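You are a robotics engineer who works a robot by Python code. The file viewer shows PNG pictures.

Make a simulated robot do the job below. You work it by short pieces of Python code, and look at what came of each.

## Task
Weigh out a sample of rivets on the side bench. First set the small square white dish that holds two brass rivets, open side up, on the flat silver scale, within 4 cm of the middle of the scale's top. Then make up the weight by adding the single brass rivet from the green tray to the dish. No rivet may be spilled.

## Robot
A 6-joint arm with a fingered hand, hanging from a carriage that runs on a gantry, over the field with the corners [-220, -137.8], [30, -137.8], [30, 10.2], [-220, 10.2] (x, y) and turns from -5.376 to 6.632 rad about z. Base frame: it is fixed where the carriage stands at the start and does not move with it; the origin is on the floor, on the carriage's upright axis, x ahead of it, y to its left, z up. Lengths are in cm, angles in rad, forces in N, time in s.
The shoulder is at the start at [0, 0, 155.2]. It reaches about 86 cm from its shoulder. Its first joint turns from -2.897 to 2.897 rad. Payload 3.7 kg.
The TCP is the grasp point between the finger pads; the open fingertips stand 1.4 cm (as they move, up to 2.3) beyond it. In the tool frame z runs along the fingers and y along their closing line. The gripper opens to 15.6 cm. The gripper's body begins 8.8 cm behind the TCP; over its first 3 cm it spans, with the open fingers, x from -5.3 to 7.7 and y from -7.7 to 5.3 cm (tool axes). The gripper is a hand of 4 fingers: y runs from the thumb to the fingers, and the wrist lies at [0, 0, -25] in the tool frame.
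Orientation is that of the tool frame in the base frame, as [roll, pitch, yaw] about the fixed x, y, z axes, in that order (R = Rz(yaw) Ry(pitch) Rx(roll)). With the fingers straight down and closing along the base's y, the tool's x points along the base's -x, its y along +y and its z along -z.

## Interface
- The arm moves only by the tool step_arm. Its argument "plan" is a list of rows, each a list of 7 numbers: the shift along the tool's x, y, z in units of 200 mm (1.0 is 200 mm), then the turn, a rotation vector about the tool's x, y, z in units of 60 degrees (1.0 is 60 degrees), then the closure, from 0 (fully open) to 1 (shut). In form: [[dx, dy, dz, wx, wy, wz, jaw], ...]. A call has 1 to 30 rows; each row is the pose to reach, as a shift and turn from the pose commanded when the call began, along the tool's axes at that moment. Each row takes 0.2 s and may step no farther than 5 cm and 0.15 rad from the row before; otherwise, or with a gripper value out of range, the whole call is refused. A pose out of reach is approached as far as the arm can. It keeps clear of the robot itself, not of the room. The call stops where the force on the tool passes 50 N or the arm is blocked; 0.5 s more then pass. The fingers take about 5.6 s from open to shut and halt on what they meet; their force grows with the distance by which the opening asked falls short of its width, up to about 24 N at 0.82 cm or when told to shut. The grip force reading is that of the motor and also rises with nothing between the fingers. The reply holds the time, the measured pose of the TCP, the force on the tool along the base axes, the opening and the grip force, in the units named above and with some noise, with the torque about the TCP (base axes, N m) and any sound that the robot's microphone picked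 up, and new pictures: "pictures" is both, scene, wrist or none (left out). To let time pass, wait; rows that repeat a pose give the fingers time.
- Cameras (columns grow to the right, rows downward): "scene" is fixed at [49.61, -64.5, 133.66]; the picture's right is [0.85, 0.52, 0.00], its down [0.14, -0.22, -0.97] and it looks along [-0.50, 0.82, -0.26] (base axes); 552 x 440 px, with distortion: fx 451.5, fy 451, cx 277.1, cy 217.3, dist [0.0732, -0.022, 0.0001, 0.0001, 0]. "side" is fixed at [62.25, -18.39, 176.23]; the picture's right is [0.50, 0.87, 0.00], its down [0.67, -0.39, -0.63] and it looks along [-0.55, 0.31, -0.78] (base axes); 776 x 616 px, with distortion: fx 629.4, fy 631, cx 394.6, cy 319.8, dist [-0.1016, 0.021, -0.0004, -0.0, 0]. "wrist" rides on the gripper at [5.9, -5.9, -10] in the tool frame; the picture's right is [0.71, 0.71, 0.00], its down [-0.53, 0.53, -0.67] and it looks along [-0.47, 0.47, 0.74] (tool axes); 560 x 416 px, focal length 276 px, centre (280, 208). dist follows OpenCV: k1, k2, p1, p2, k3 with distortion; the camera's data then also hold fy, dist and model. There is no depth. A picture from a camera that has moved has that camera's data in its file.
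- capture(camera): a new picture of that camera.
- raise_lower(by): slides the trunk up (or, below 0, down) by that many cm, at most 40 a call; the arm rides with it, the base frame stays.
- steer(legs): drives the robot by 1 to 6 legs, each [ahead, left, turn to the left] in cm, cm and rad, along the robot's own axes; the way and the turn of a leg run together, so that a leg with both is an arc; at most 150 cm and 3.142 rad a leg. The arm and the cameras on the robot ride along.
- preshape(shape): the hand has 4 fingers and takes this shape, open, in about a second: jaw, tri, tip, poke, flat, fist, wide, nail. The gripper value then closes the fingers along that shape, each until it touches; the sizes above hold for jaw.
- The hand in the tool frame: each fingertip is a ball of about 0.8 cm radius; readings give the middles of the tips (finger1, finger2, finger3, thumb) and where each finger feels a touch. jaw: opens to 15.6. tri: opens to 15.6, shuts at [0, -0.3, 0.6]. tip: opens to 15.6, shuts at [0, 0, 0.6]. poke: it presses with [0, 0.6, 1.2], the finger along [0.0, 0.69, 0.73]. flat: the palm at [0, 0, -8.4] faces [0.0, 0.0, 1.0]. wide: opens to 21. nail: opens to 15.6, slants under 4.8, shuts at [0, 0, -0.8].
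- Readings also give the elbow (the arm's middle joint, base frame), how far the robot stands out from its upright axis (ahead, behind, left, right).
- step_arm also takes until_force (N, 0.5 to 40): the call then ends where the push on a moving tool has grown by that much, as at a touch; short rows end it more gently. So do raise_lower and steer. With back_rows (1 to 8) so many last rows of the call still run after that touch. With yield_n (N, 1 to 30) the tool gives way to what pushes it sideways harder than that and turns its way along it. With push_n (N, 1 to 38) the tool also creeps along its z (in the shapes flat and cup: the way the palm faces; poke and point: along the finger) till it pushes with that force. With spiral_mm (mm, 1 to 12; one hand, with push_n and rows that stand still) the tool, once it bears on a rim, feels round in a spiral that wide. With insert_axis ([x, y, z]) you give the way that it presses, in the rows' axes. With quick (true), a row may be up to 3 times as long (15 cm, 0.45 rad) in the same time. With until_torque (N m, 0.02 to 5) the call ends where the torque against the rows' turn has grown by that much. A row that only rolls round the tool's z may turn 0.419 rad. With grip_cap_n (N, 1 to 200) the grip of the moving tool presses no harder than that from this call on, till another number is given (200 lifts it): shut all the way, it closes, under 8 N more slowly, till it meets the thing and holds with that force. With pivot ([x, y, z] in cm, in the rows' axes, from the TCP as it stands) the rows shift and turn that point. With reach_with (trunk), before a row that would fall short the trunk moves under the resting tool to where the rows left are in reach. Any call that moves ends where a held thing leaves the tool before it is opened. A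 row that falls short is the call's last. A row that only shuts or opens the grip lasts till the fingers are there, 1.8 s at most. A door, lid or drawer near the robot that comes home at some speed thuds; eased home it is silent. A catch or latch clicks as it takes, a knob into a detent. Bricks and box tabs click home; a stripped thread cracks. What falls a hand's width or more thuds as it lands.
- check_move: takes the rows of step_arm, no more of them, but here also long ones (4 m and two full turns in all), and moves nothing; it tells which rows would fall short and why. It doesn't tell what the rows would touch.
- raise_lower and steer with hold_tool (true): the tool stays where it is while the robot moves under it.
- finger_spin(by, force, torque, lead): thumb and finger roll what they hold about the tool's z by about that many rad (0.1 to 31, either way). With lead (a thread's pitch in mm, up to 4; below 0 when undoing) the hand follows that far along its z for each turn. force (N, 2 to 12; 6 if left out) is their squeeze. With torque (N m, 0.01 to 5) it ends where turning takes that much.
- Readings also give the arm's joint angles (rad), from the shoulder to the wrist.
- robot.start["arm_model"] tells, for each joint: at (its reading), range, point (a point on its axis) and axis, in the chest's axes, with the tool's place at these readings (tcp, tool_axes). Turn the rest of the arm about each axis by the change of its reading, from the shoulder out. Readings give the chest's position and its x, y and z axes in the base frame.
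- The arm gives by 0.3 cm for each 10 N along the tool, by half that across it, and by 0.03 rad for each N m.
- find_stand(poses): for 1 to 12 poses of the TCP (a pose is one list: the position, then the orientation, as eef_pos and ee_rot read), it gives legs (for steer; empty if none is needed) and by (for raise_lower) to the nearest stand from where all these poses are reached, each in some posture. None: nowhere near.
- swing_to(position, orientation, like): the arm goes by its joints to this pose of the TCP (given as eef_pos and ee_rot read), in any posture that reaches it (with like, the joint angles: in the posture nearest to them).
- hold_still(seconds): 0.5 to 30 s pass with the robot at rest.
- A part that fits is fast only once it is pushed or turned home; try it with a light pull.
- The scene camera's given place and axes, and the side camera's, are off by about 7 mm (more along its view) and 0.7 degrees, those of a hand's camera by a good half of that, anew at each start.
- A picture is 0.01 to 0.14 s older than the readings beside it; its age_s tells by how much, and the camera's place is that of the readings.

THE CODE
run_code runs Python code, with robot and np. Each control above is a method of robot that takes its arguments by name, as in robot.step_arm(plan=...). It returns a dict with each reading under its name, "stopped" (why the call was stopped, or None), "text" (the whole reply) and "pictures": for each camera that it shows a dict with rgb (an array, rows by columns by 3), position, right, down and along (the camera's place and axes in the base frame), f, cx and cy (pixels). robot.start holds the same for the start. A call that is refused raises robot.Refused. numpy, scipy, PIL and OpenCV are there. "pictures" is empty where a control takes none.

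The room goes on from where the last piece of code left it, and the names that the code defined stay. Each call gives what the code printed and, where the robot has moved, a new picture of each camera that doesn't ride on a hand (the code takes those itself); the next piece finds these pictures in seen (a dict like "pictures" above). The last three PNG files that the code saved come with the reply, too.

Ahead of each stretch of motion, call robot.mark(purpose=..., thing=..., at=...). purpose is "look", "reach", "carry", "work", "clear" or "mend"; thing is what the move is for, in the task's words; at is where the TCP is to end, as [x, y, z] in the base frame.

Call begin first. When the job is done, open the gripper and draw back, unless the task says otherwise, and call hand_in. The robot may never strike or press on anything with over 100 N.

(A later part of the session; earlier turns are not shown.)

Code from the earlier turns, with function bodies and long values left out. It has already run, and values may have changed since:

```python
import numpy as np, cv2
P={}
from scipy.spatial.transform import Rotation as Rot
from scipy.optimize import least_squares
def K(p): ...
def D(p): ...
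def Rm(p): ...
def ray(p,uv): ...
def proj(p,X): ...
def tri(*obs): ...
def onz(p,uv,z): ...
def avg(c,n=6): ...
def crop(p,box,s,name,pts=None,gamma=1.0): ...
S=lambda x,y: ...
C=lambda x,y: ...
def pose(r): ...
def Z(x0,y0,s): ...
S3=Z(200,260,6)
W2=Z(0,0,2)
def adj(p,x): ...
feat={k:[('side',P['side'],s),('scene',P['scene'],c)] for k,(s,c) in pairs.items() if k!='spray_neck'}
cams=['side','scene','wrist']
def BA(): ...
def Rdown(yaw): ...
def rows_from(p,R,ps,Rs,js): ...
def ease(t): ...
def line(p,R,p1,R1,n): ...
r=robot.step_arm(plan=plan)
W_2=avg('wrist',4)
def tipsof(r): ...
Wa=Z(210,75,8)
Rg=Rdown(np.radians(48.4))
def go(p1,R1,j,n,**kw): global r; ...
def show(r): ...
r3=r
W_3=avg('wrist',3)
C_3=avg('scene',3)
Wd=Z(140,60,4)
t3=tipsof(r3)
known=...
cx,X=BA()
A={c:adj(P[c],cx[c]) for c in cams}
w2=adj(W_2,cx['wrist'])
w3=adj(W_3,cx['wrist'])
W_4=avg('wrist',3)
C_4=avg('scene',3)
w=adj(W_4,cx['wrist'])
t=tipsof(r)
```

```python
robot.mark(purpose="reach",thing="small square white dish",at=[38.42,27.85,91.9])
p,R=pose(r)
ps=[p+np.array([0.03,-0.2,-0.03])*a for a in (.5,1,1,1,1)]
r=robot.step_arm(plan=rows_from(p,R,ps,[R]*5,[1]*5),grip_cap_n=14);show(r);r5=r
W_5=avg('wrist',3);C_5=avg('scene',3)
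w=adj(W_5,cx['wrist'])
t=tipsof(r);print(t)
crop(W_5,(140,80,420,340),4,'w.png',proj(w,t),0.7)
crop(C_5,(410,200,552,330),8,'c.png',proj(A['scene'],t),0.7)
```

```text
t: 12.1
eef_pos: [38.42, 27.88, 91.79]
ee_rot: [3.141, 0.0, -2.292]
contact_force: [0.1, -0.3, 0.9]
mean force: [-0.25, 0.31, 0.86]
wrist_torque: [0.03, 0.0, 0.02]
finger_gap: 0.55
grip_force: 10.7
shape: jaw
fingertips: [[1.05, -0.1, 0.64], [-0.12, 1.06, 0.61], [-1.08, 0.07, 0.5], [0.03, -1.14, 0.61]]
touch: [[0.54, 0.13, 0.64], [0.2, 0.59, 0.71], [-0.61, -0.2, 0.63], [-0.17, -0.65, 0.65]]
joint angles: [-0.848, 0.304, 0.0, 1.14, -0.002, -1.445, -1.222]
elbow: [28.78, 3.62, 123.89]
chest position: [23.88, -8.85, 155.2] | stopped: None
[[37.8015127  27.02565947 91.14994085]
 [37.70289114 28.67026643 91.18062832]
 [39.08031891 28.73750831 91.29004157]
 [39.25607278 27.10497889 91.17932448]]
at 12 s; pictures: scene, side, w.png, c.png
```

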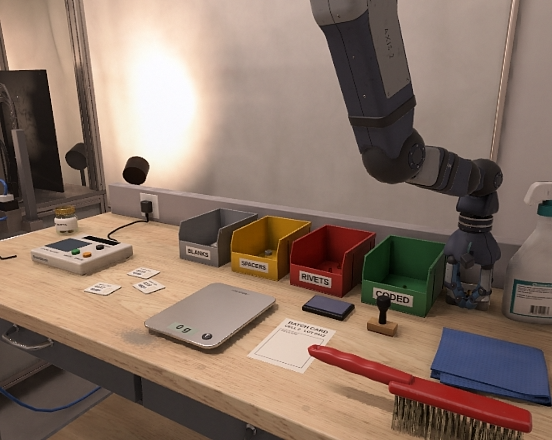

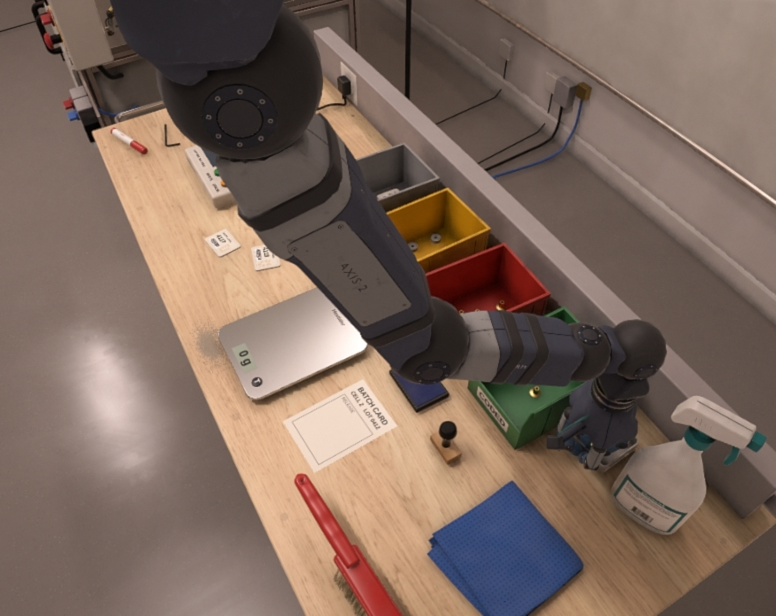

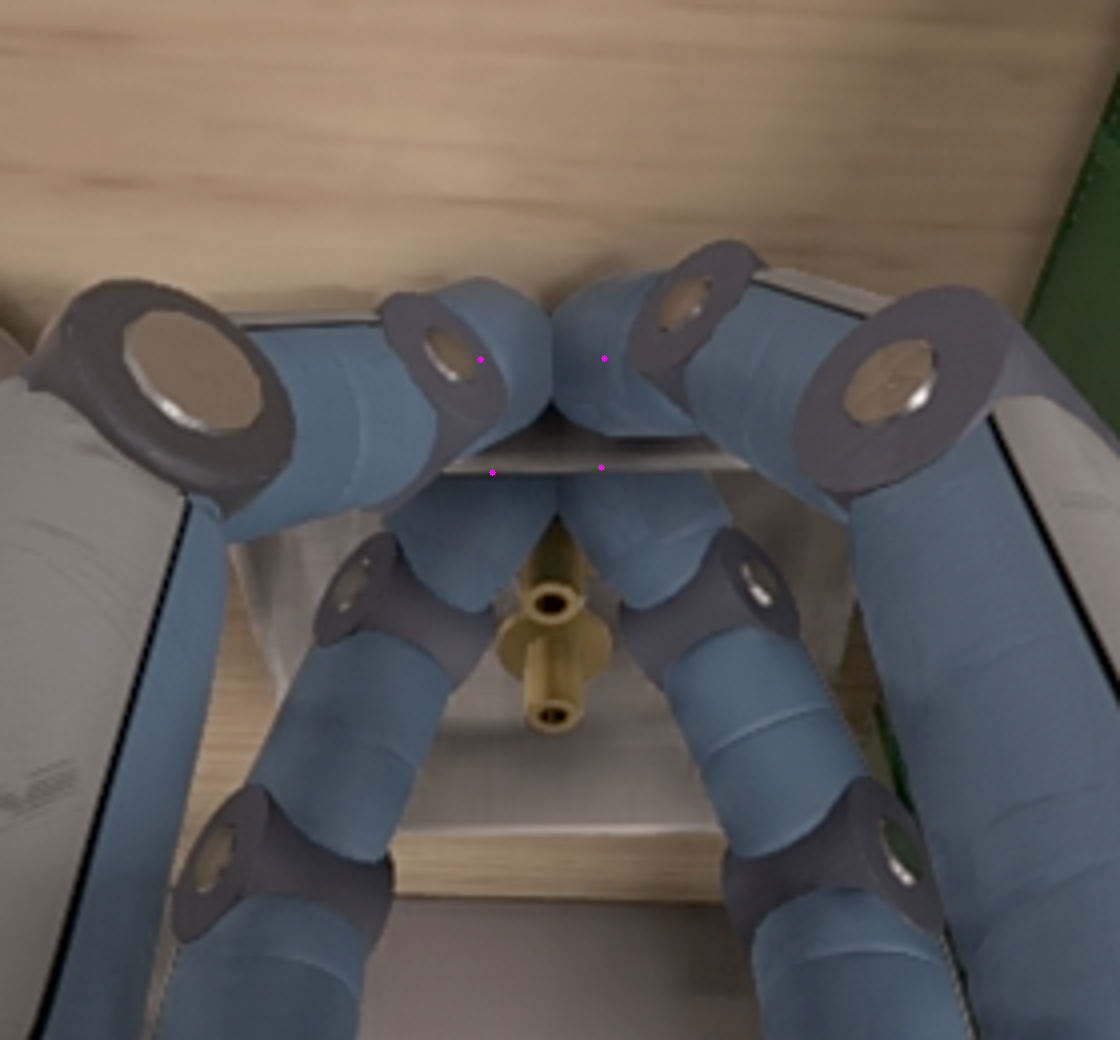

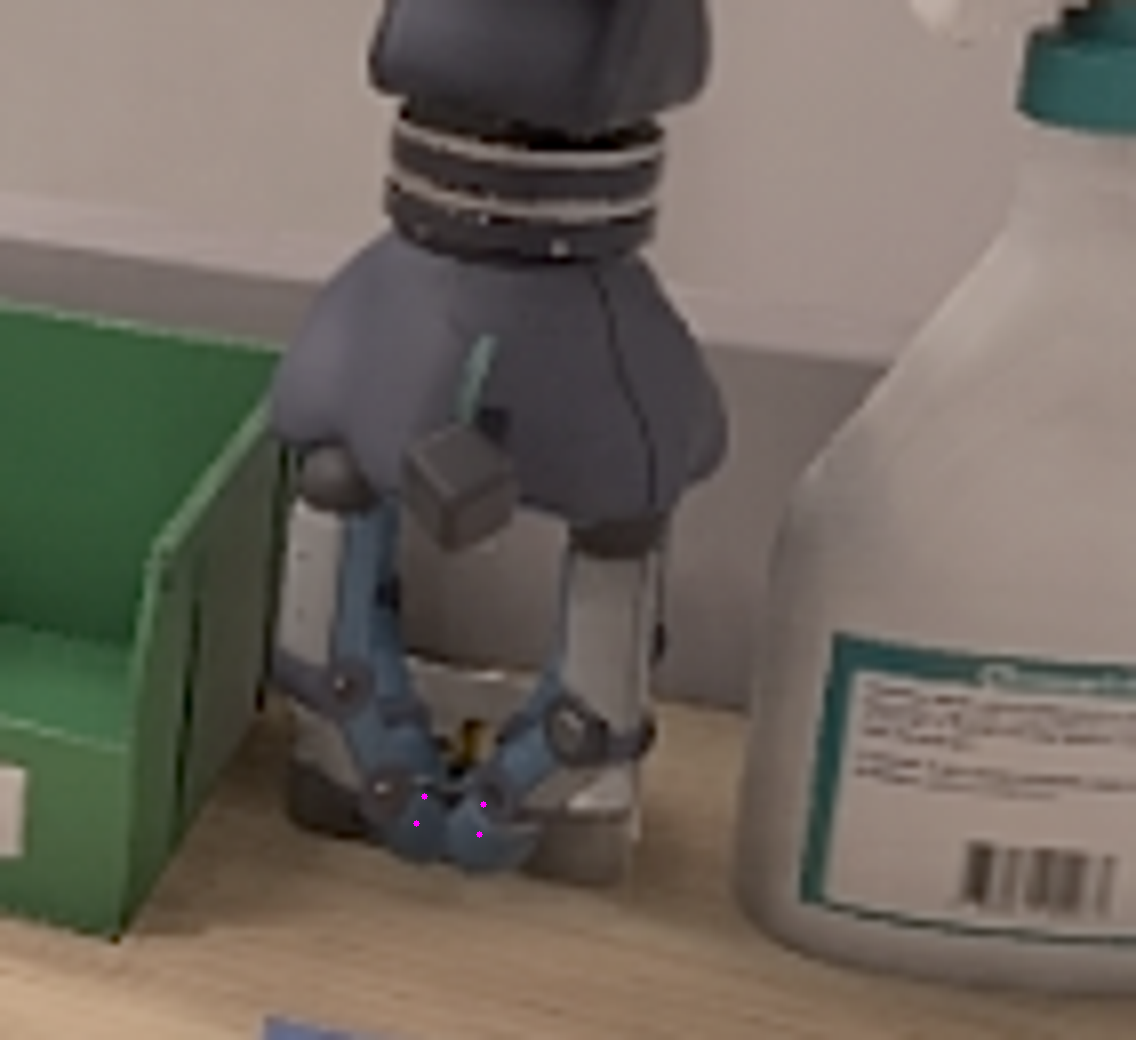

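```python
robot.mark(purpose="carry",thing="small square white dish",at=[38.5,27.3,95.0])
p,R=pose(r)
go([38.5,27.3,95.0],R,1,6);r6=r
W_6=avg('wrist',3);C_6=avg('scene',3)
t=tipsof(r);print(t)
crop(W_6,(140,80,420,340),4,'w.png',None,0.7)
crop(C_6,(410,200,552,330),8,'c.png',None,0.7)
```

```text
t: 14.0
eef_pos: [38.3, 27.29, 95.04]
ee_rot: [-3.14, -0.002, -2.292]
contact_force: [0.0, -0.2, -0.9]
wrist_torque: [0.01, 0.0, 0.01]
finger_gap: 0.55
grip_force: 14.3
shape: jaw
fingertips: [[0.93, -0.11, 0.52], [-0.03, 0.82, 0.49], [-1.07, -0.03, 0.48], [-0.08, -0.95, 0.62]]
touch: [[0.51, 0.04, 0.6], [0.14, 0.59, 0.49], [-0.56, -0.18, 0.58], [-0.17, -0.48, 0.63]]
joint angles: [-0.949, 0.302, 0.0, 1.265, 0.613, -1.571, -1.735]
elbow: [27.63, 4.22, 123.63]
chest position: [23.88, -8.85, 155.16] | stopped: None
[[37.76847901 26.51760136 94.52203689]
 [37.70391727 27.85271345 94.54863563]
 [39.02897858 28.07254638 94.55790935]
 [39.06620787 26.72122595 94.42135504]]
at 14 s; pictures: scene, side, w.png, c.png
```

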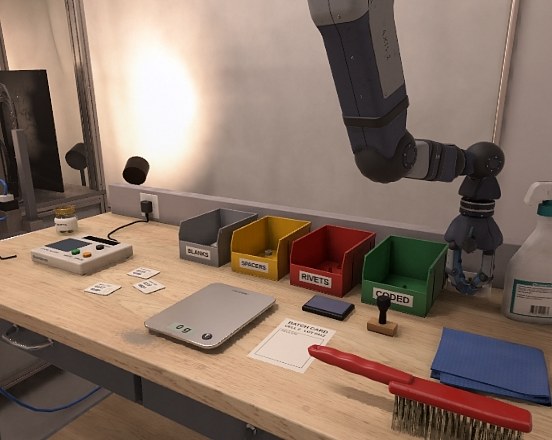

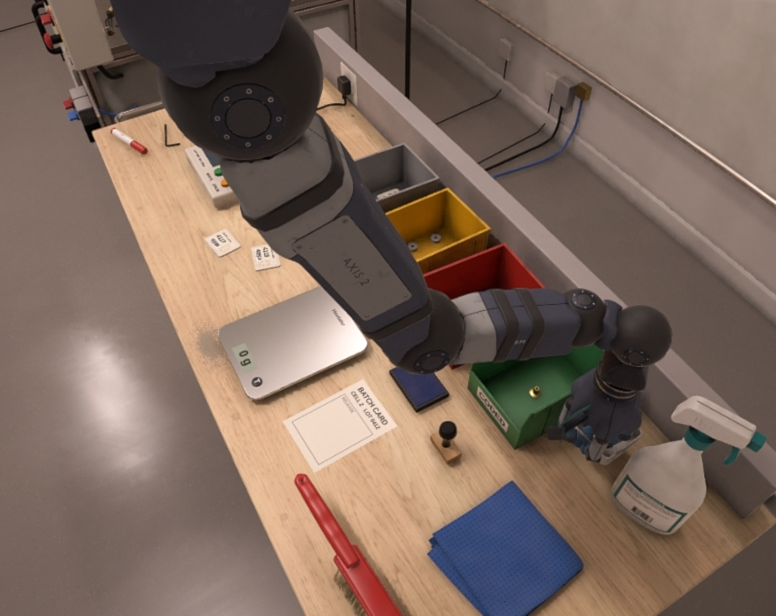

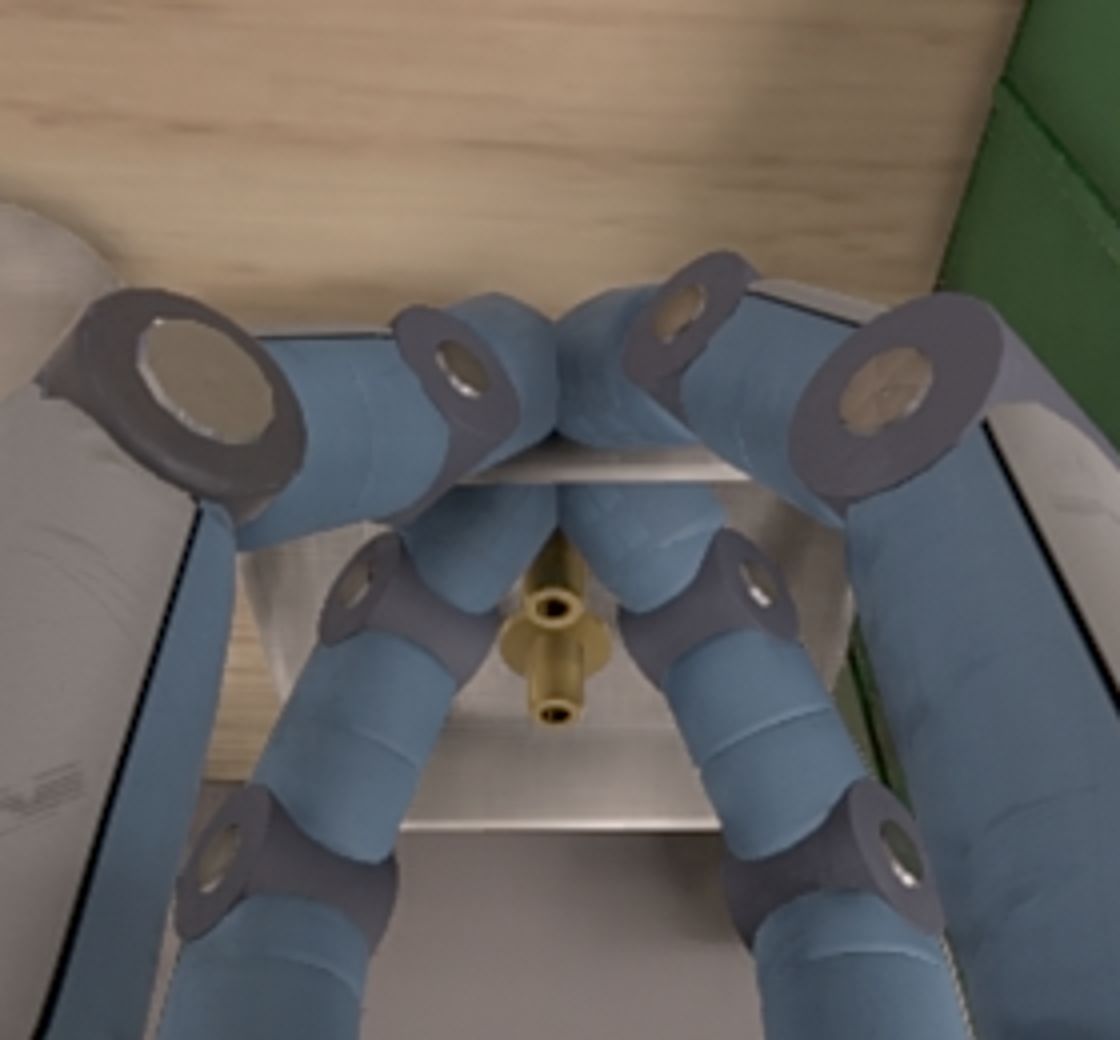

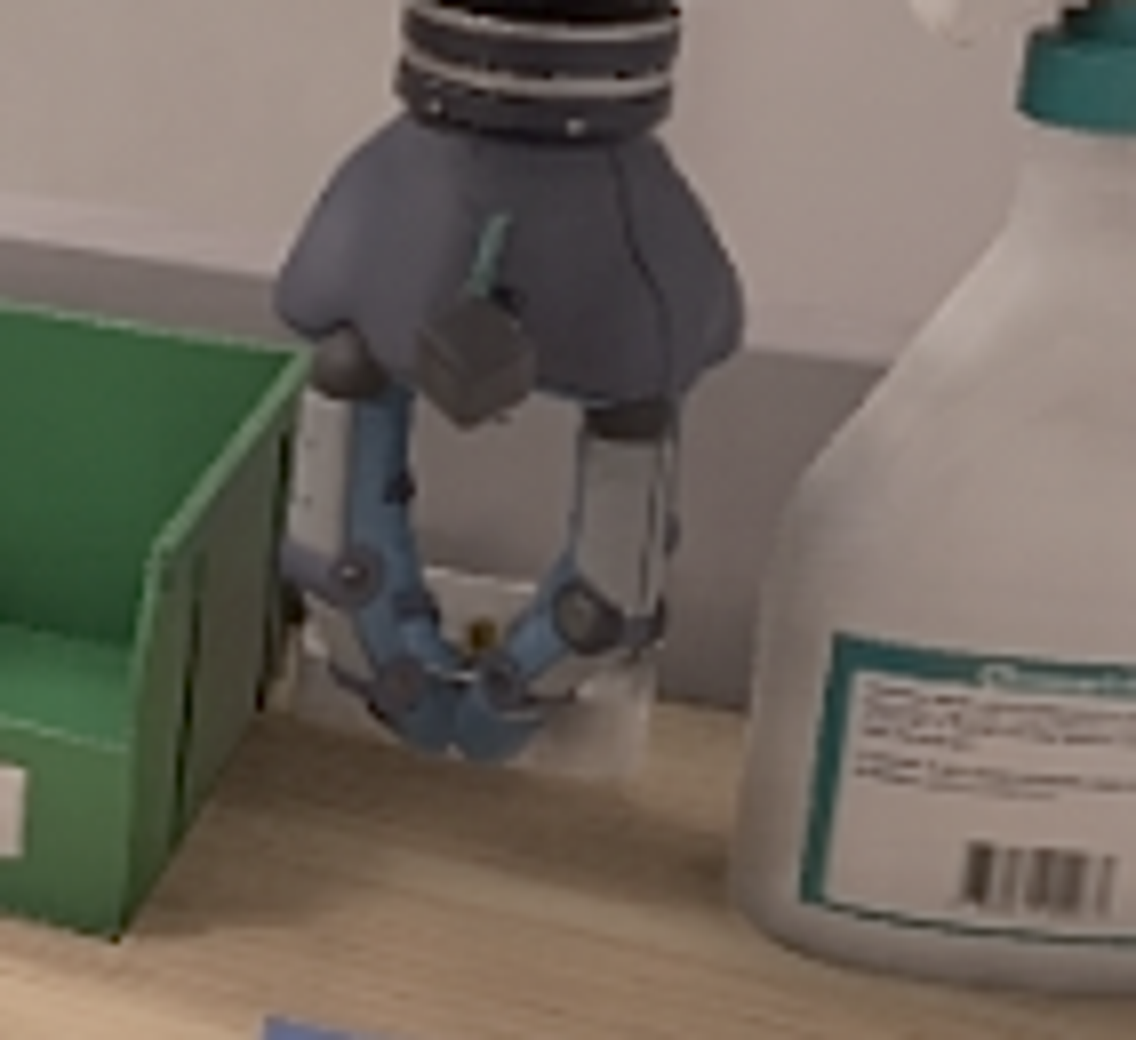

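```python
from scipy.interpolate import BSpline
def bez(cp,n,tf=ease):
    cp=np.array(cp,float);k=min(3,len(cp)-1)
    kn=np.r_[np.zeros(k),np.linspace(0,1,len(cp)-k+1),np.ones(k)]
    c=BSpline(kn,cp,k)(np.linspace(0,1,600));s=np.r_[0,np.cumsum(np.linalg.norm(np.diff(c,axis=0),axis=1))]
    u=tf(np.arange(1,n+1)/n)*s[-1]
    return np.array([np.interp(u,s,c[:,i]) for i in range(3)]).T
am=robot.start['arm_model']
def fk(q,r_=None):
    r_=r_ or r
    Rr=np.eye(3);t=np.zeros(3)
    for a,pt,q0,qq in zip(am['axis'],am['point'],am['at'],q):
        a=np.array(a,float)
        if not a.any():continue
        Rj=Rot.from_rotvec(a/np.linalg.norm(a)*(qq-q0)).as_matrix();pt=np.array(pt)
        t=t+Rr@(pt-Rj@pt);Rr=Rr@Rj
    Cc=np.array(r_['chest axes']).T
    return Cc@(Rr@am['tcp']+t)+r_['chest position'],Cc@Rr@np.array(am['tool_axes']).T
def ik(p,R,q0):
    def f(q):
        a,B=fk(q);return np.r_[a-p,30*Rot.from_matrix(B@R.T).as_rotvec(),0.05*(q-q0)]
    s=least_squares(f,np.array(q0,float));return s.x
print(fk(r['joint angles'])[0],r['eef_pos'])
cs=np.array([onz(A['side'],S3(*q),91.58) for q in [(92,420),(762,135),(1022,520),(312,852)]]);sc=cs.mean(0);print(cs,sc)
p,R=pose(r)
end=np.array([sc[0]+.2,sc[1]-3.85,95.0])
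ps=bez([p,[38.4,25,100],[36,12,104],[15,0,103],end+[1,0,6],end],26)
print(ps.round(1))
plan=rows_from(p,R,ps,[R]*len(ps),[1]*len(ps))
ck=robot.check_move(plan=plan);print(ck)
q=np.array([-0.85,0.28,0,1.3,0,-1.58,-1.22])
for x in ps[::2]:
    q[4]=0;q=ik(x,R,q);print(q.round(2))
```

```text
[38.35624069 27.13516347 95.16690621] [38.3, 27.29, 95.04]
[[-11.45139035 -12.79929803  91.58      ]
 [-11.71439012   8.97661177  91.58      ]
 [  5.13312956   8.94292908  91.58      ]
 [  5.38584164 -12.6276139   91.58      ]] [-3.16170232 -1.87684277 91.58      ]
[[ 38.3  27.2  95.3]
 [ 38.3  26.8  96. ]
 [ 38.3  26.1  97. ]
 [ 38.1  24.9  98.2]
 [ 37.8  23.3  99.4]
 [ 37.2  21.3 100.5]
 [ 36.4  18.9 101.5]
 [ 35.2  16.4 102.2]
 [ 33.5  13.8 102.7]
 [ 31.4  11.3 103.1]
 [ 28.8   8.9 103.3]
 [ 26.    6.8 103.3]
 [ 22.9   4.9 103.2]
 [ 19.8   3.2 103.1]
 [ 16.7   1.7 102.9]
 [ 13.5   0.2 102.6]
 [ 10.5  -1.  102.3]
 [  7.6  -2.2 101.9]
 [  4.9  -3.2 101.3]
 [  2.5  -4.1 100.6]
 [  0.4  -4.8  99.6]
 [ -1.2  -5.3  98.4]
 [ -2.2  -5.6  97.1]
 [ -2.7  -5.7  96. ]
 [ -2.9  -5.7  95.3]
 [ -3.   -5.7  95. ]]
{'stopped': None, 'text': 'would fall short: row 4, 5, 6, 7, 8, 9, 10, 11, 12, 13, 14, 15, 16, 17, 18, 19, 20, 21, 22, 23, 24, 25, 26 (row 4: joint 4 at its end (1 is at the shoulder); short by 1.8 cm and 0.0 rad; another posture of the arm reaches the last pose; with reach_with the robot looks for a place from which the rows are in reach)\nfingertips at the last pose, as now bent (base frame): [[-3.5, -6.3, 94.6], [-3.6, -4.9, 94.6], [-2.3, -4.8, 94.6], [-2.3, -6.1, 94.5]]', 'would fall short': 'row 4, 5, 6, 7, 8, 9, 10, 11, 12, 13, 14, 15, 16, 17, 18, 19, 20, 21, 22, 23, 24, 25, 26 (row 4: joint 4 at its end (1 is at the shoulder); short by 1.8 cm and 0.0 rad; another posture of the arm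 reaches the last pose; with reach_with the robot looks for a place from which the rows are in reach)', 'fingertips at the last pose, as now bent (base frame)': [[-3.5, -6.3, 94.6], [-3.6, -4.9, 94.6], [-2.3, -4.8, 94.6], [-2.3, -6.1, 94.5]], 'pictures': {}}
[-0.83  0.26 -0.    1.33 -0.04 -1.59 -1.2 ]
[-0.83  0.23  0.    1.44 -0.01 -1.67 -1.23]
[-0.81  0.15  0.    1.64 -0.   -1.79 -1.25]
[-0.8   0.02  0.    1.88 -0.   -1.9  -1.27]
[-0.82 -0.14  0.    2.1  -0.   -1.96 -1.25]
[-0.95 -0.32 -0.    2.27 -0.   -1.95 -1.12]
[-1.29 -0.48 -0.    2.36  0.   -1.89 -0.78]
[-1.82 -0.52 -0.    2.37  0.01 -1.85 -0.25]
[-2.27 -0.43 -0.    2.3   0.01 -1.87  0.19]
[-2.51 -0.3   0.    2.17  0.01 -1.88  0.43]
[-2.62 -0.18  0.    2.02  0.01 -1.83  0.54]
[-2.67 -0.12  0.    1.86  0.01 -1.74  0.58]
[-2.68 -0.1   0.    1.77  0.02 -1.67  0.59]
at 14 s; pictures: scene, side
```

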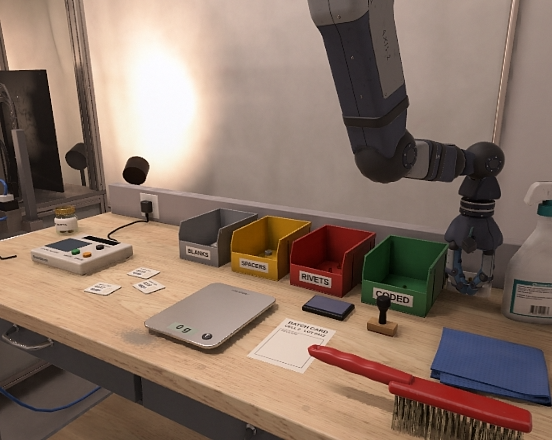

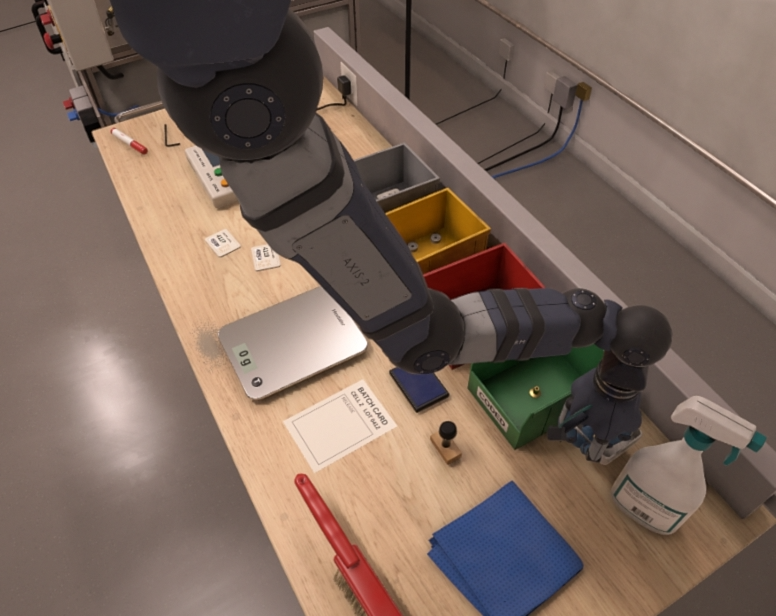

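```python
qn=np.array(r['joint angles'])
pn,Rn=fk(qn)
def ik5(x,R,q0,q5):
    idx=[0,1,3,5,6]
    def f(v):
        q=q0.copy();q[idx]=v;q[4]=q5
        a,B=fk(q);return np.r_[a-x,3*Rot.from_matrix(B@R.T).as_rotvec()]
    s=least_squares(f,q0[idx]);q=q0.copy();q[idx]=s.x;q[4]=q5;return q
def tf(t): return ease(0.08+0.92*t)
ps=bez([p,[38.5,26,100],[35,15,103.5],[14,5,103],end+[1,1,6],end],25,tf)
for q5s in ([.5,.38,.25,.12,.04],[.55,.45,.33,.22,.12,.05],[.4,.25,.12,.04]):
    q=qn.copy();Rs=[];tl=[];qs=[]
    for i,x in enumerate(ps):
        q=ik5(x-p+pn,Rn,q,q5s[i] if i<len(q5s) else 0);qs.append(q)
        B=fk(q)[1];dR=B@Rn.T;tl.append(round(float(np.linalg.norm(Rot.from_matrix(dR).as_rotvec())),3))
        Rs.append(dR@R)
    plan=rows_from(p,R,ps,Rs,[1]*len(ps))
    print(q5s,tl[:8],robot.check_move(plan=plan)['text'][:200])
    if q5s[0]==.5: planA=plan;print(np.array(qs).round(2));print(ps.round(1))
```

```text
[0.5, 0.38, 0.25, 0.12, 0.04] [0.052, 0.062, 0.056, 0.034, 0.013, 0.0, 0.0, 0.0] every row is in reach
fingertips at the last pose, as now bent (base frame): [[-3.5, -6.3, 94.6], [-3.6, -4.9, 94.6], [-2.3, -4.8, 94.6], [-2.3, -6.1, 94.5]]
[[-0.89  0.25  0.    1.43  0.5  -1.67 -1.68]
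 [-0.86  0.21  0.    1.53  0.38 -1.73 -1.58]
 [-0.84  0.16  0.    1.63  0.25 -1.8  -1.48]
 [-0.83  0.11  0.    1.74  0.12 -1.85 -1.36]
 [-0.83  0.05  0.    1.85  0.04 -1.9  -1.28]
 [-0.85 -0.02  0.    1.95  0.   -1.94 -1.22]
 [-0.89 -0.09  0.    2.05  0.   -1.96 -1.18]
 [-0.96 -0.17  0.    2.13  0.   -1.97 -1.12]
 [-1.05 -0.24  0.    2.2   0.   -1.96 -1.02]
 [-1.18 -0.3   0.    2.25  0.   -1.95 -0.9 ]
 [-1.33 -0.35  0.    2.28  0.   -1.94 -0.74]
 [-1.52 -0.39  0.    2.3   0.   -1.92 -0.55]
 [-1.72 -0.4   0.    2.3   0.   -1.91 -0.35]
 [-1.92 -0.39  0.    2.29  0.   -1.9  -0.15]
 [-2.1  -0.36  0.    2.26  0.   -1.9   0.02]
 [-2.25 -0.33  0.    2.23  0.   -1.9   0.18]
 [-2.37 -0.28  0.    2.18  0.   -1.89  0.3 ]
 [-2.47 -0.24  0.    2.12  0.   -1.88  0.4 ]
 [-2.54 -0.2   0.    2.05  0.   -1.86  0.47]
 [-2.6  -0.16  0.    1.98  0.   -1.82  0.53]
 [-2.64 -0.13  0.    1.91  0.   -1.78  0.57]
 [-2.66 -0.11  0.    1.85  0.   -1.74  0.59]
 [-2.68 -0.1   0.    1.81  0.   -1.7   0.6 ]
 [-2.68 -0.1   0.    1.78  0.   -1.68  0.61]
 [-2.68 -0.1   0.    1.77  0.   -1.67  0.61]]
[[ 38.2  26.4  97.1]
 [ 38.   25.5  98.3]
 [ 37.6  24.1  99.6]
 [ 36.8  22.3 100.6]
 [ 35.7  20.3 101.5]
 [ 34.2  18.2 102.1]
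 [ 32.3  16.  102.6]
 [ 30.1  14.  102.9]
 [ 27.5  12.2 103. ]
 [ 24.7  10.4 103.1]
 [ 21.9   8.8 103. ]
 [ 19.    7.2 102.9]
 [ 16.    5.6 102.8]
 [ 13.2   4.1 102.6]
 [ 10.5   2.5 102.3]
 [  7.8   1.  102. ]
 [  5.4  -0.4 101.5]
 [  3.2  -1.7 100.9]
 [  1.2  -2.9 100.2]
 [ -0.4  -3.9  99.2]
 [ -1.6  -4.7  98. ]
 [ -2.4  -5.2  96.9]
 [ -2.8  -5.5  95.9]
 [ -2.9  -5.7  95.2]
 [ -3.   -5.7  95. ]]
[0.55, 0.45, 0.33, 0.22, 0.12, 0.05] [0.056, 0.073, 0.074, 0.062, 0.039, 0.018, 0.0, 0.0] every row is in reach
fingertips at the last pose, as now bent (base frame): [[-3.5, -6.3, 94.6], [-3.6, -4.9, 94.6], [-2.3, -4.8, 94.6], [-2.3, -6.1, 94.5]]
[0.4, 0.25, 0.12, 0.04] [0.042, 0.042, 0.027, 0.012, 0.0, 0.0, 0.0, 0.0] would fall short: row 2, 3, 4, 5, 6, 7, 8, 9, 10, 11, 12, 13, 14, 15, 16, 17, 18, 19, 20, 21, 22, 23, 24, 25 (row 2: joint 4 at its end (1 is at the shoulder); short by 1.4 cm and 0.0 rad; another pos
at 14 s; pictures: scene, side
```

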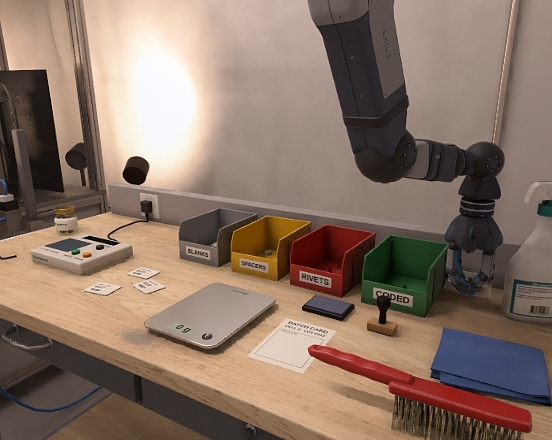

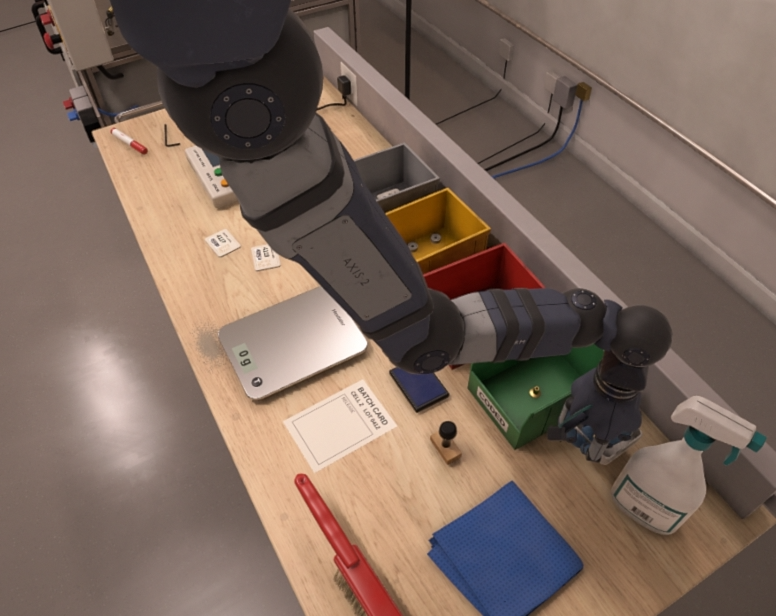

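```python
def tf(t): return (ease(0.04+0.96*t)-ease(0.04))/(1-ease(0.04))
ps=bez([p,[38.8,26.3,101],[38.5,17,104.3],[14,4,103.3],end+[1,1,6],end],27,tf)
q5s=[.68,.62,.5,.36,.22,.1,.03]
q=qn.copy();Rs=[];tl=[];qs=[]
def boxd(x,lo,hi): return np.linalg.norm(np.maximum(0,np.maximum(np.array(lo)-x,x-np.array(hi))),axis=-1)
dish=np.array([[a-.06*b,b,-1.9] for a in np.linspace(-4,4,5) for b in np.linspace(-.2,7.9,5)])
for i,x in enumerate(ps):
    q=ik5(x-p+pn,Rn,q,q5s[i] if i<len(q5s) else 0);qs.append(q)
    dR=fk(q)[1]@Rn.T;Rs.append(dR@R)
    d=x+dish@dR.T
    print(x.round(1),'tilt %.3f bin %.1f stamp %.1f q6 %.2f'%(np.linalg.norm(Rot.from_matrix(dR).as_rotvec()),boxd(d,[-25,19.4,90],[32.7,37.4,99.9]).min(),boxd(d,[25,8.5,90],[29,12,97.6]).min(),q[5]),(x+dR@[0,0,16]).round(1)) if i<14 else None
plan=rows_from(p,R,ps,Rs,[1]*len(ps))
print(robot.check_move(plan=plan)['text'][:300])
```

```text
[38.4 27.2 95.7] tilt 0.019 bin 1.2 stamp 15.9 q6 -1.60 [ 38.6  27.  111.7]
[38.4 26.8 96.8] tilt 0.050 bin 1.2 stamp 15.7 q6 -1.65 [ 39.   26.3 112.8]
[38.5 26.3 98.2] tilt 0.073 bin 1.2 stamp 15.1 q6 -1.71 [ 39.4  25.5 114.2]
[38.5 25.2 99.7] tilt 0.077 bin 1.2 stamp 14.2 q6 -1.78 [ 39.4  24.5 115.6]
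[ 38.2  23.6 101.1] tilt 0.062 bin 0.9 stamp 12.7 q6 -1.85 [ 39.   23.1 117.1]
[ 37.5  21.6 102.2] tilt 0.034 bin 0.7 stamp 10.8 q6 -1.91 [ 37.9  21.4 118.2]
[ 36.3  19.4 102.9] tilt 0.012 bin 1.1 stamp 8.6 q6 -1.96 [ 36.4  19.3 118.9]
[ 34.5  17.2 103.3] tilt 0.000 bin 1.5 stamp 6.5 q6 -1.98 [ 34.5  17.2 119.3]
[ 32.4  15.2 103.5] tilt 0.000 bin 1.7 stamp 5.0 q6 -2.00 [ 32.4  15.2 119.5]
[ 29.9  13.2 103.6] tilt 0.000 bin 1.8 stamp 4.3 q6 -2.00 [ 29.9  13.3 119.6]
[ 27.2  11.4 103.7] tilt 0.001 bin 1.9 stamp 4.2 q6 -1.98 [ 27.2  11.4 119.7]
[ 24.4   9.7 103.6] tilt 0.001 bin 2.5 stamp 4.1 q6 -1.97 [ 24.4   9.7 119.6]
[ 21.6   8.1 103.4] tilt 0.002 bin 3.8 stamp 4.0 q6 -1.95 [ 21.5   8.1 119.4]
[ 18.7   6.5 103.3] tilt 0.002 bin 5.3 stamp 4.5 q6 -1.93 [ 18.6   6.4 119.3]
every row is in reach
fingertips at the last pose, as now bent (base frame): [[-3.5, -6.3, 94.6], [-3.6, -4.9, 94.6], [-2.3, -4.8, 94.6], [-2.3, -6.1, 94.5]]
at 14 s; pictures: scene, side
```

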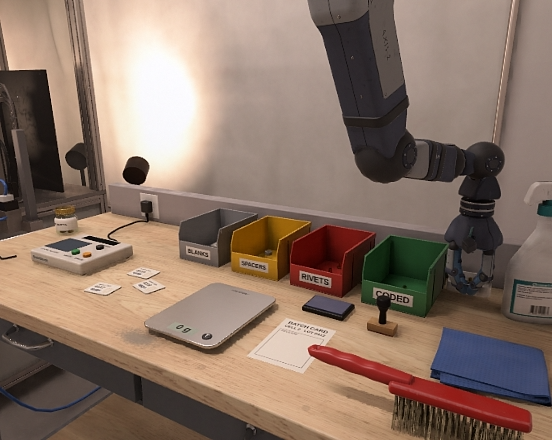

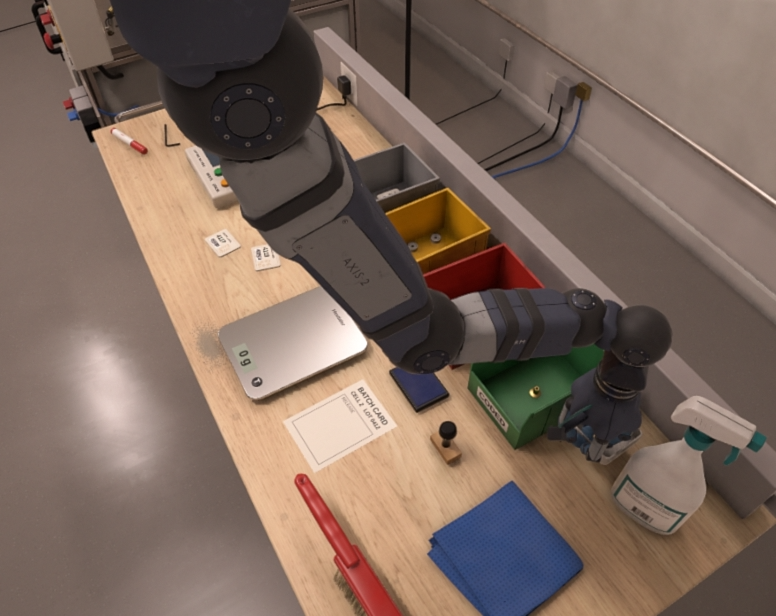

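```python
ps=bez([p,[38.9,26.6,101],[39.3,20,103.3],[30,10.5,103.4],[12,3,103],end+[1,1,6],end],28,tf)
q=qn.copy();Rs=[];m=[];q6=[]
for i,x in enumerate(ps):
    q=ik5(x-p+pn,Rn,q,q5s[i] if i<len(q5s) else 0)
    dR=fk(q)[1]@Rn.T if i<len(q5s) else np.eye(3)
    a=ease(np.clip((i-7)/18,0,1))
    Rs.append(dR@R@Rot.from_rotvec(a*Rot.from_matrix(R.T@Rdown(np.radians(45.5))).as_rotvec()).as_matrix())
    m.append(boxd(x+dish@dR.T,[-25,19.4,90],[32.7,37.4,99.9]).min());q6.append(q[5])
print(np.round(m[:14],1),min(q6))
plan=rows_from(p,R,ps,Rs,[1]*len(ps))
ck=robot.check_move(plan=plan)['text'];print(ck[:200])
if ck.startswith('every') and min(m)>1.1:
    robot.mark(purpose="carry",thing="small square white dish",at=list(map(float,end)))
    r=robot.step_arm(plan=plan);show(r);r7=r
    W_7=avg('wrist',3);C_7=avg('scene',3)
    crop(W_7,(0,0,560,416),2,'w.png',None,0.8)
    crop(C_7,(130,220,300,370),7,'c.png',proj(A['scene'],np.r_[tipsof(r),[sc]]),0.8)
```

```text
[1.2 1.2 1.4 1.5 1.5 1.3 1.1 1.3 1.5 1.5 1.5 2.3 3.5 4.9] -1.9851951221578439
every row is in reach
fingertips at the last pose, as now bent (base frame): [[-3.6, -6.2, 94.6], [-3.6, -4.8, 94.6], [-2.3, -4.8, 94.6], [-2.4, -6.2, 94.5]]
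t: 20.0
eef_pos: [-2.97, -5.61, 95.06]
ee_rot: [-3.138, 0.0, -2.347]
contact_force: [0.3, 0.4, -0.3]
wrist_torque: [0.01, -0.02, 0.01]
finger_gap: 0.51
grip_force: 9.9
shape: jaw
fingertips: [[0.86, -0.06, 0.59], [-0.03, 0.82, 0.49], [-0.95, 0.05, 0.62], [0.05, -1.0, 0.61]]
touch: [[0.61, 0.11, 0.56], [0.28, 0.65, 0.48], [-0.59, -0.22, 0.52], [-0.23, -0.63, 0.66]]
joint angles: [-2.677, -0.091, 0.0, 1.761, 0.009, -1.672, 0.653]
elbow: [23.5, -8.67, 121.28]
chest position: [23.88, -8.85, 155.16] | stopped: None
at 20 s; pictures: scene, side, w.png, c.png
```

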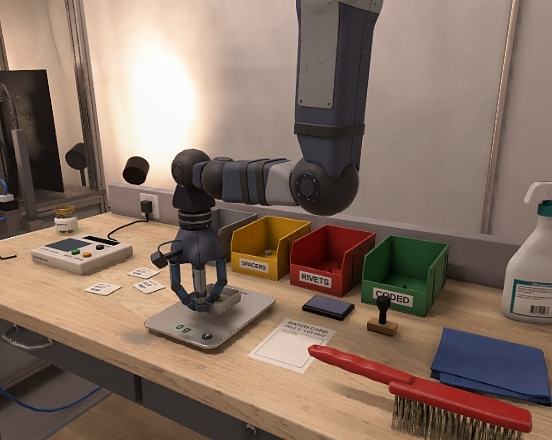

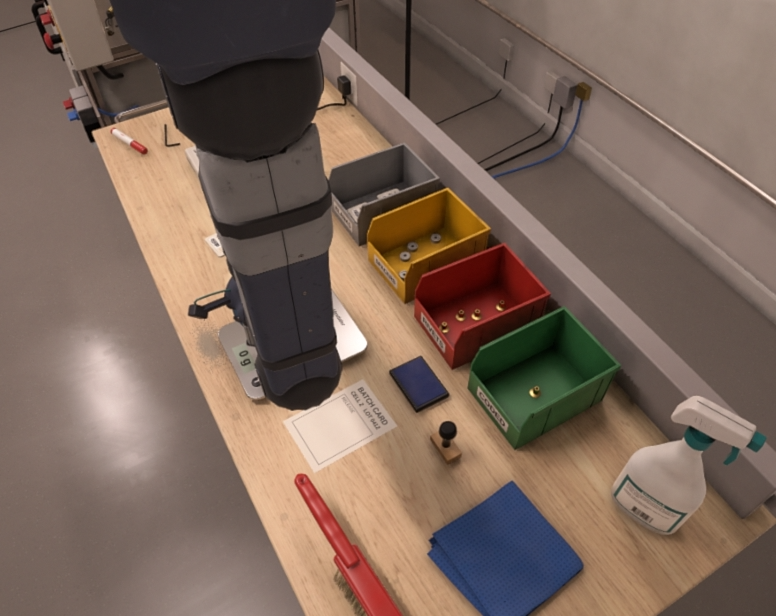

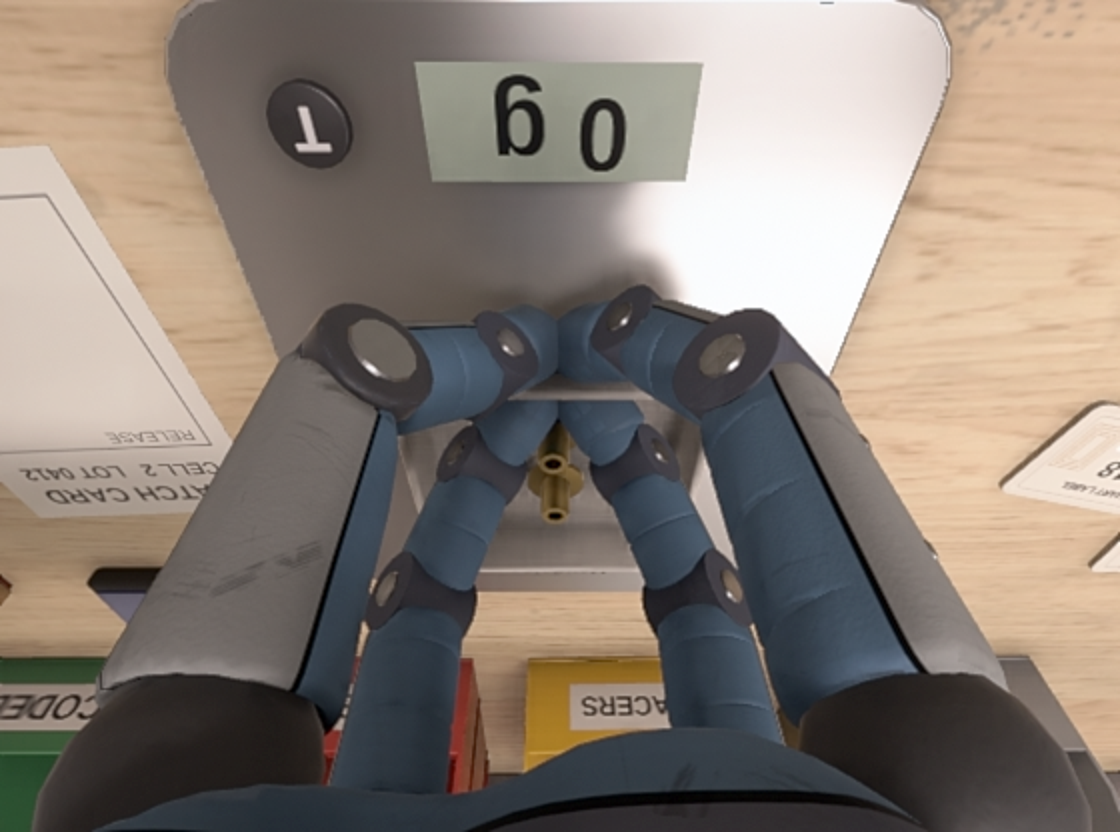

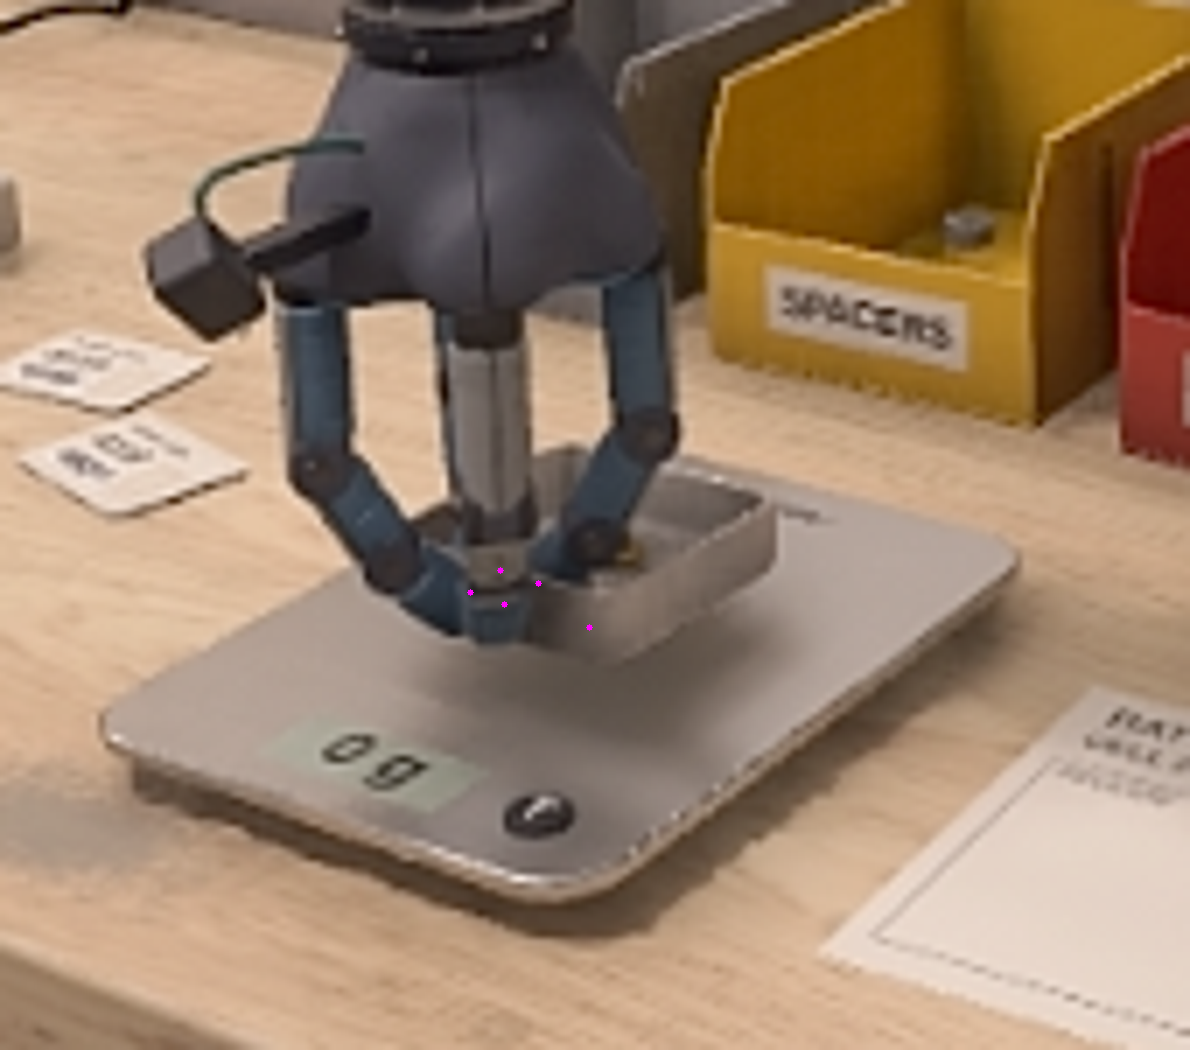

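```python
w=adj(W_7,cx['wrist'])
for q_ in [(415,62),(703,63),(433,181),(685,181),(250,285),(868,285),(560,591),(560,0)]: print(q_,onz(w,W2(*q_),91.58).round(2))
p,R=pose(r)
robot.mark(purpose="carry",thing="small square white dish",at=[-3.0,-5.6,93.5])
ps=[p+[0,0,-d] for d in (.4,.8,1.1,1.3,1.45,1.6,1.72,1.84,1.95)]
r=robot.step_arm(plan=rows_from(p,R,ps,[R]*len(ps),[1]*len(ps)),until_force=2.5);show(r);r8=r
W_8=avg('wrist',2);C_8=avg('scene',3)
crop(W_8,(0,0,560,416),2,'w.png',None,0.8)
crop(C_8,(130,220,300,370),7,'c.png',None,0.8)
```

```text
(415, 62) [-9.000e-02 -1.153e+01  9.158e+01]
(703, 63) [ -6.11 -11.56  91.58]
(433, 181) [-0.11 -9.12 91.58]
(685, 181) [-6.11 -9.17 91.58]
(250, 285) [ 5.24 -6.34 91.58]
(868, 285) [-11.51  -6.47  91.58]
(560, 591) [-3.26  9.06 91.58]
(560, 0) [ -3.11 -12.59  91.58]
t: 21.8
eef_pos: [-2.95, -5.54, 93.6]
ee_rot: [-3.138, 0.0, -2.347]
contact_force: [0.2, 0.7, 0.3]
wrist_torque: [0.0, -0.02, 0.01]
finger_gap: 0.51
grip_force: 9.2
shape: jaw
fingertips: [[0.86, -0.06, 0.59], [-0.07, 1.02, 0.63], [-0.95, 0.05, 0.62], [0.05, -1.0, 0.61]]
touch: [[0.46, 0.09, 0.61], [0.3, 0.62, 0.6], [-0.55, -0.33, 0.63], [-0.31, -0.6, 0.65]]
joint angles: [-2.677, -0.089, 0.0, 1.705, 0.005, -1.618, 0.656]
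elbow: [23.5, -8.67, 121.28]
chest position: [23.88, -8.85, 155.16]
stopped in row 7: the force on the tool changed by as much as was asked; the commanded pose now lies on the row's line, as far along as the tool got | stopped: stopped in row 7: the force on the tool changed by as much as was asked; the commanded pose now lies on the row's line, as far along as the tool got
at 22 s; pictures: scene, side, w.png, c.png
```

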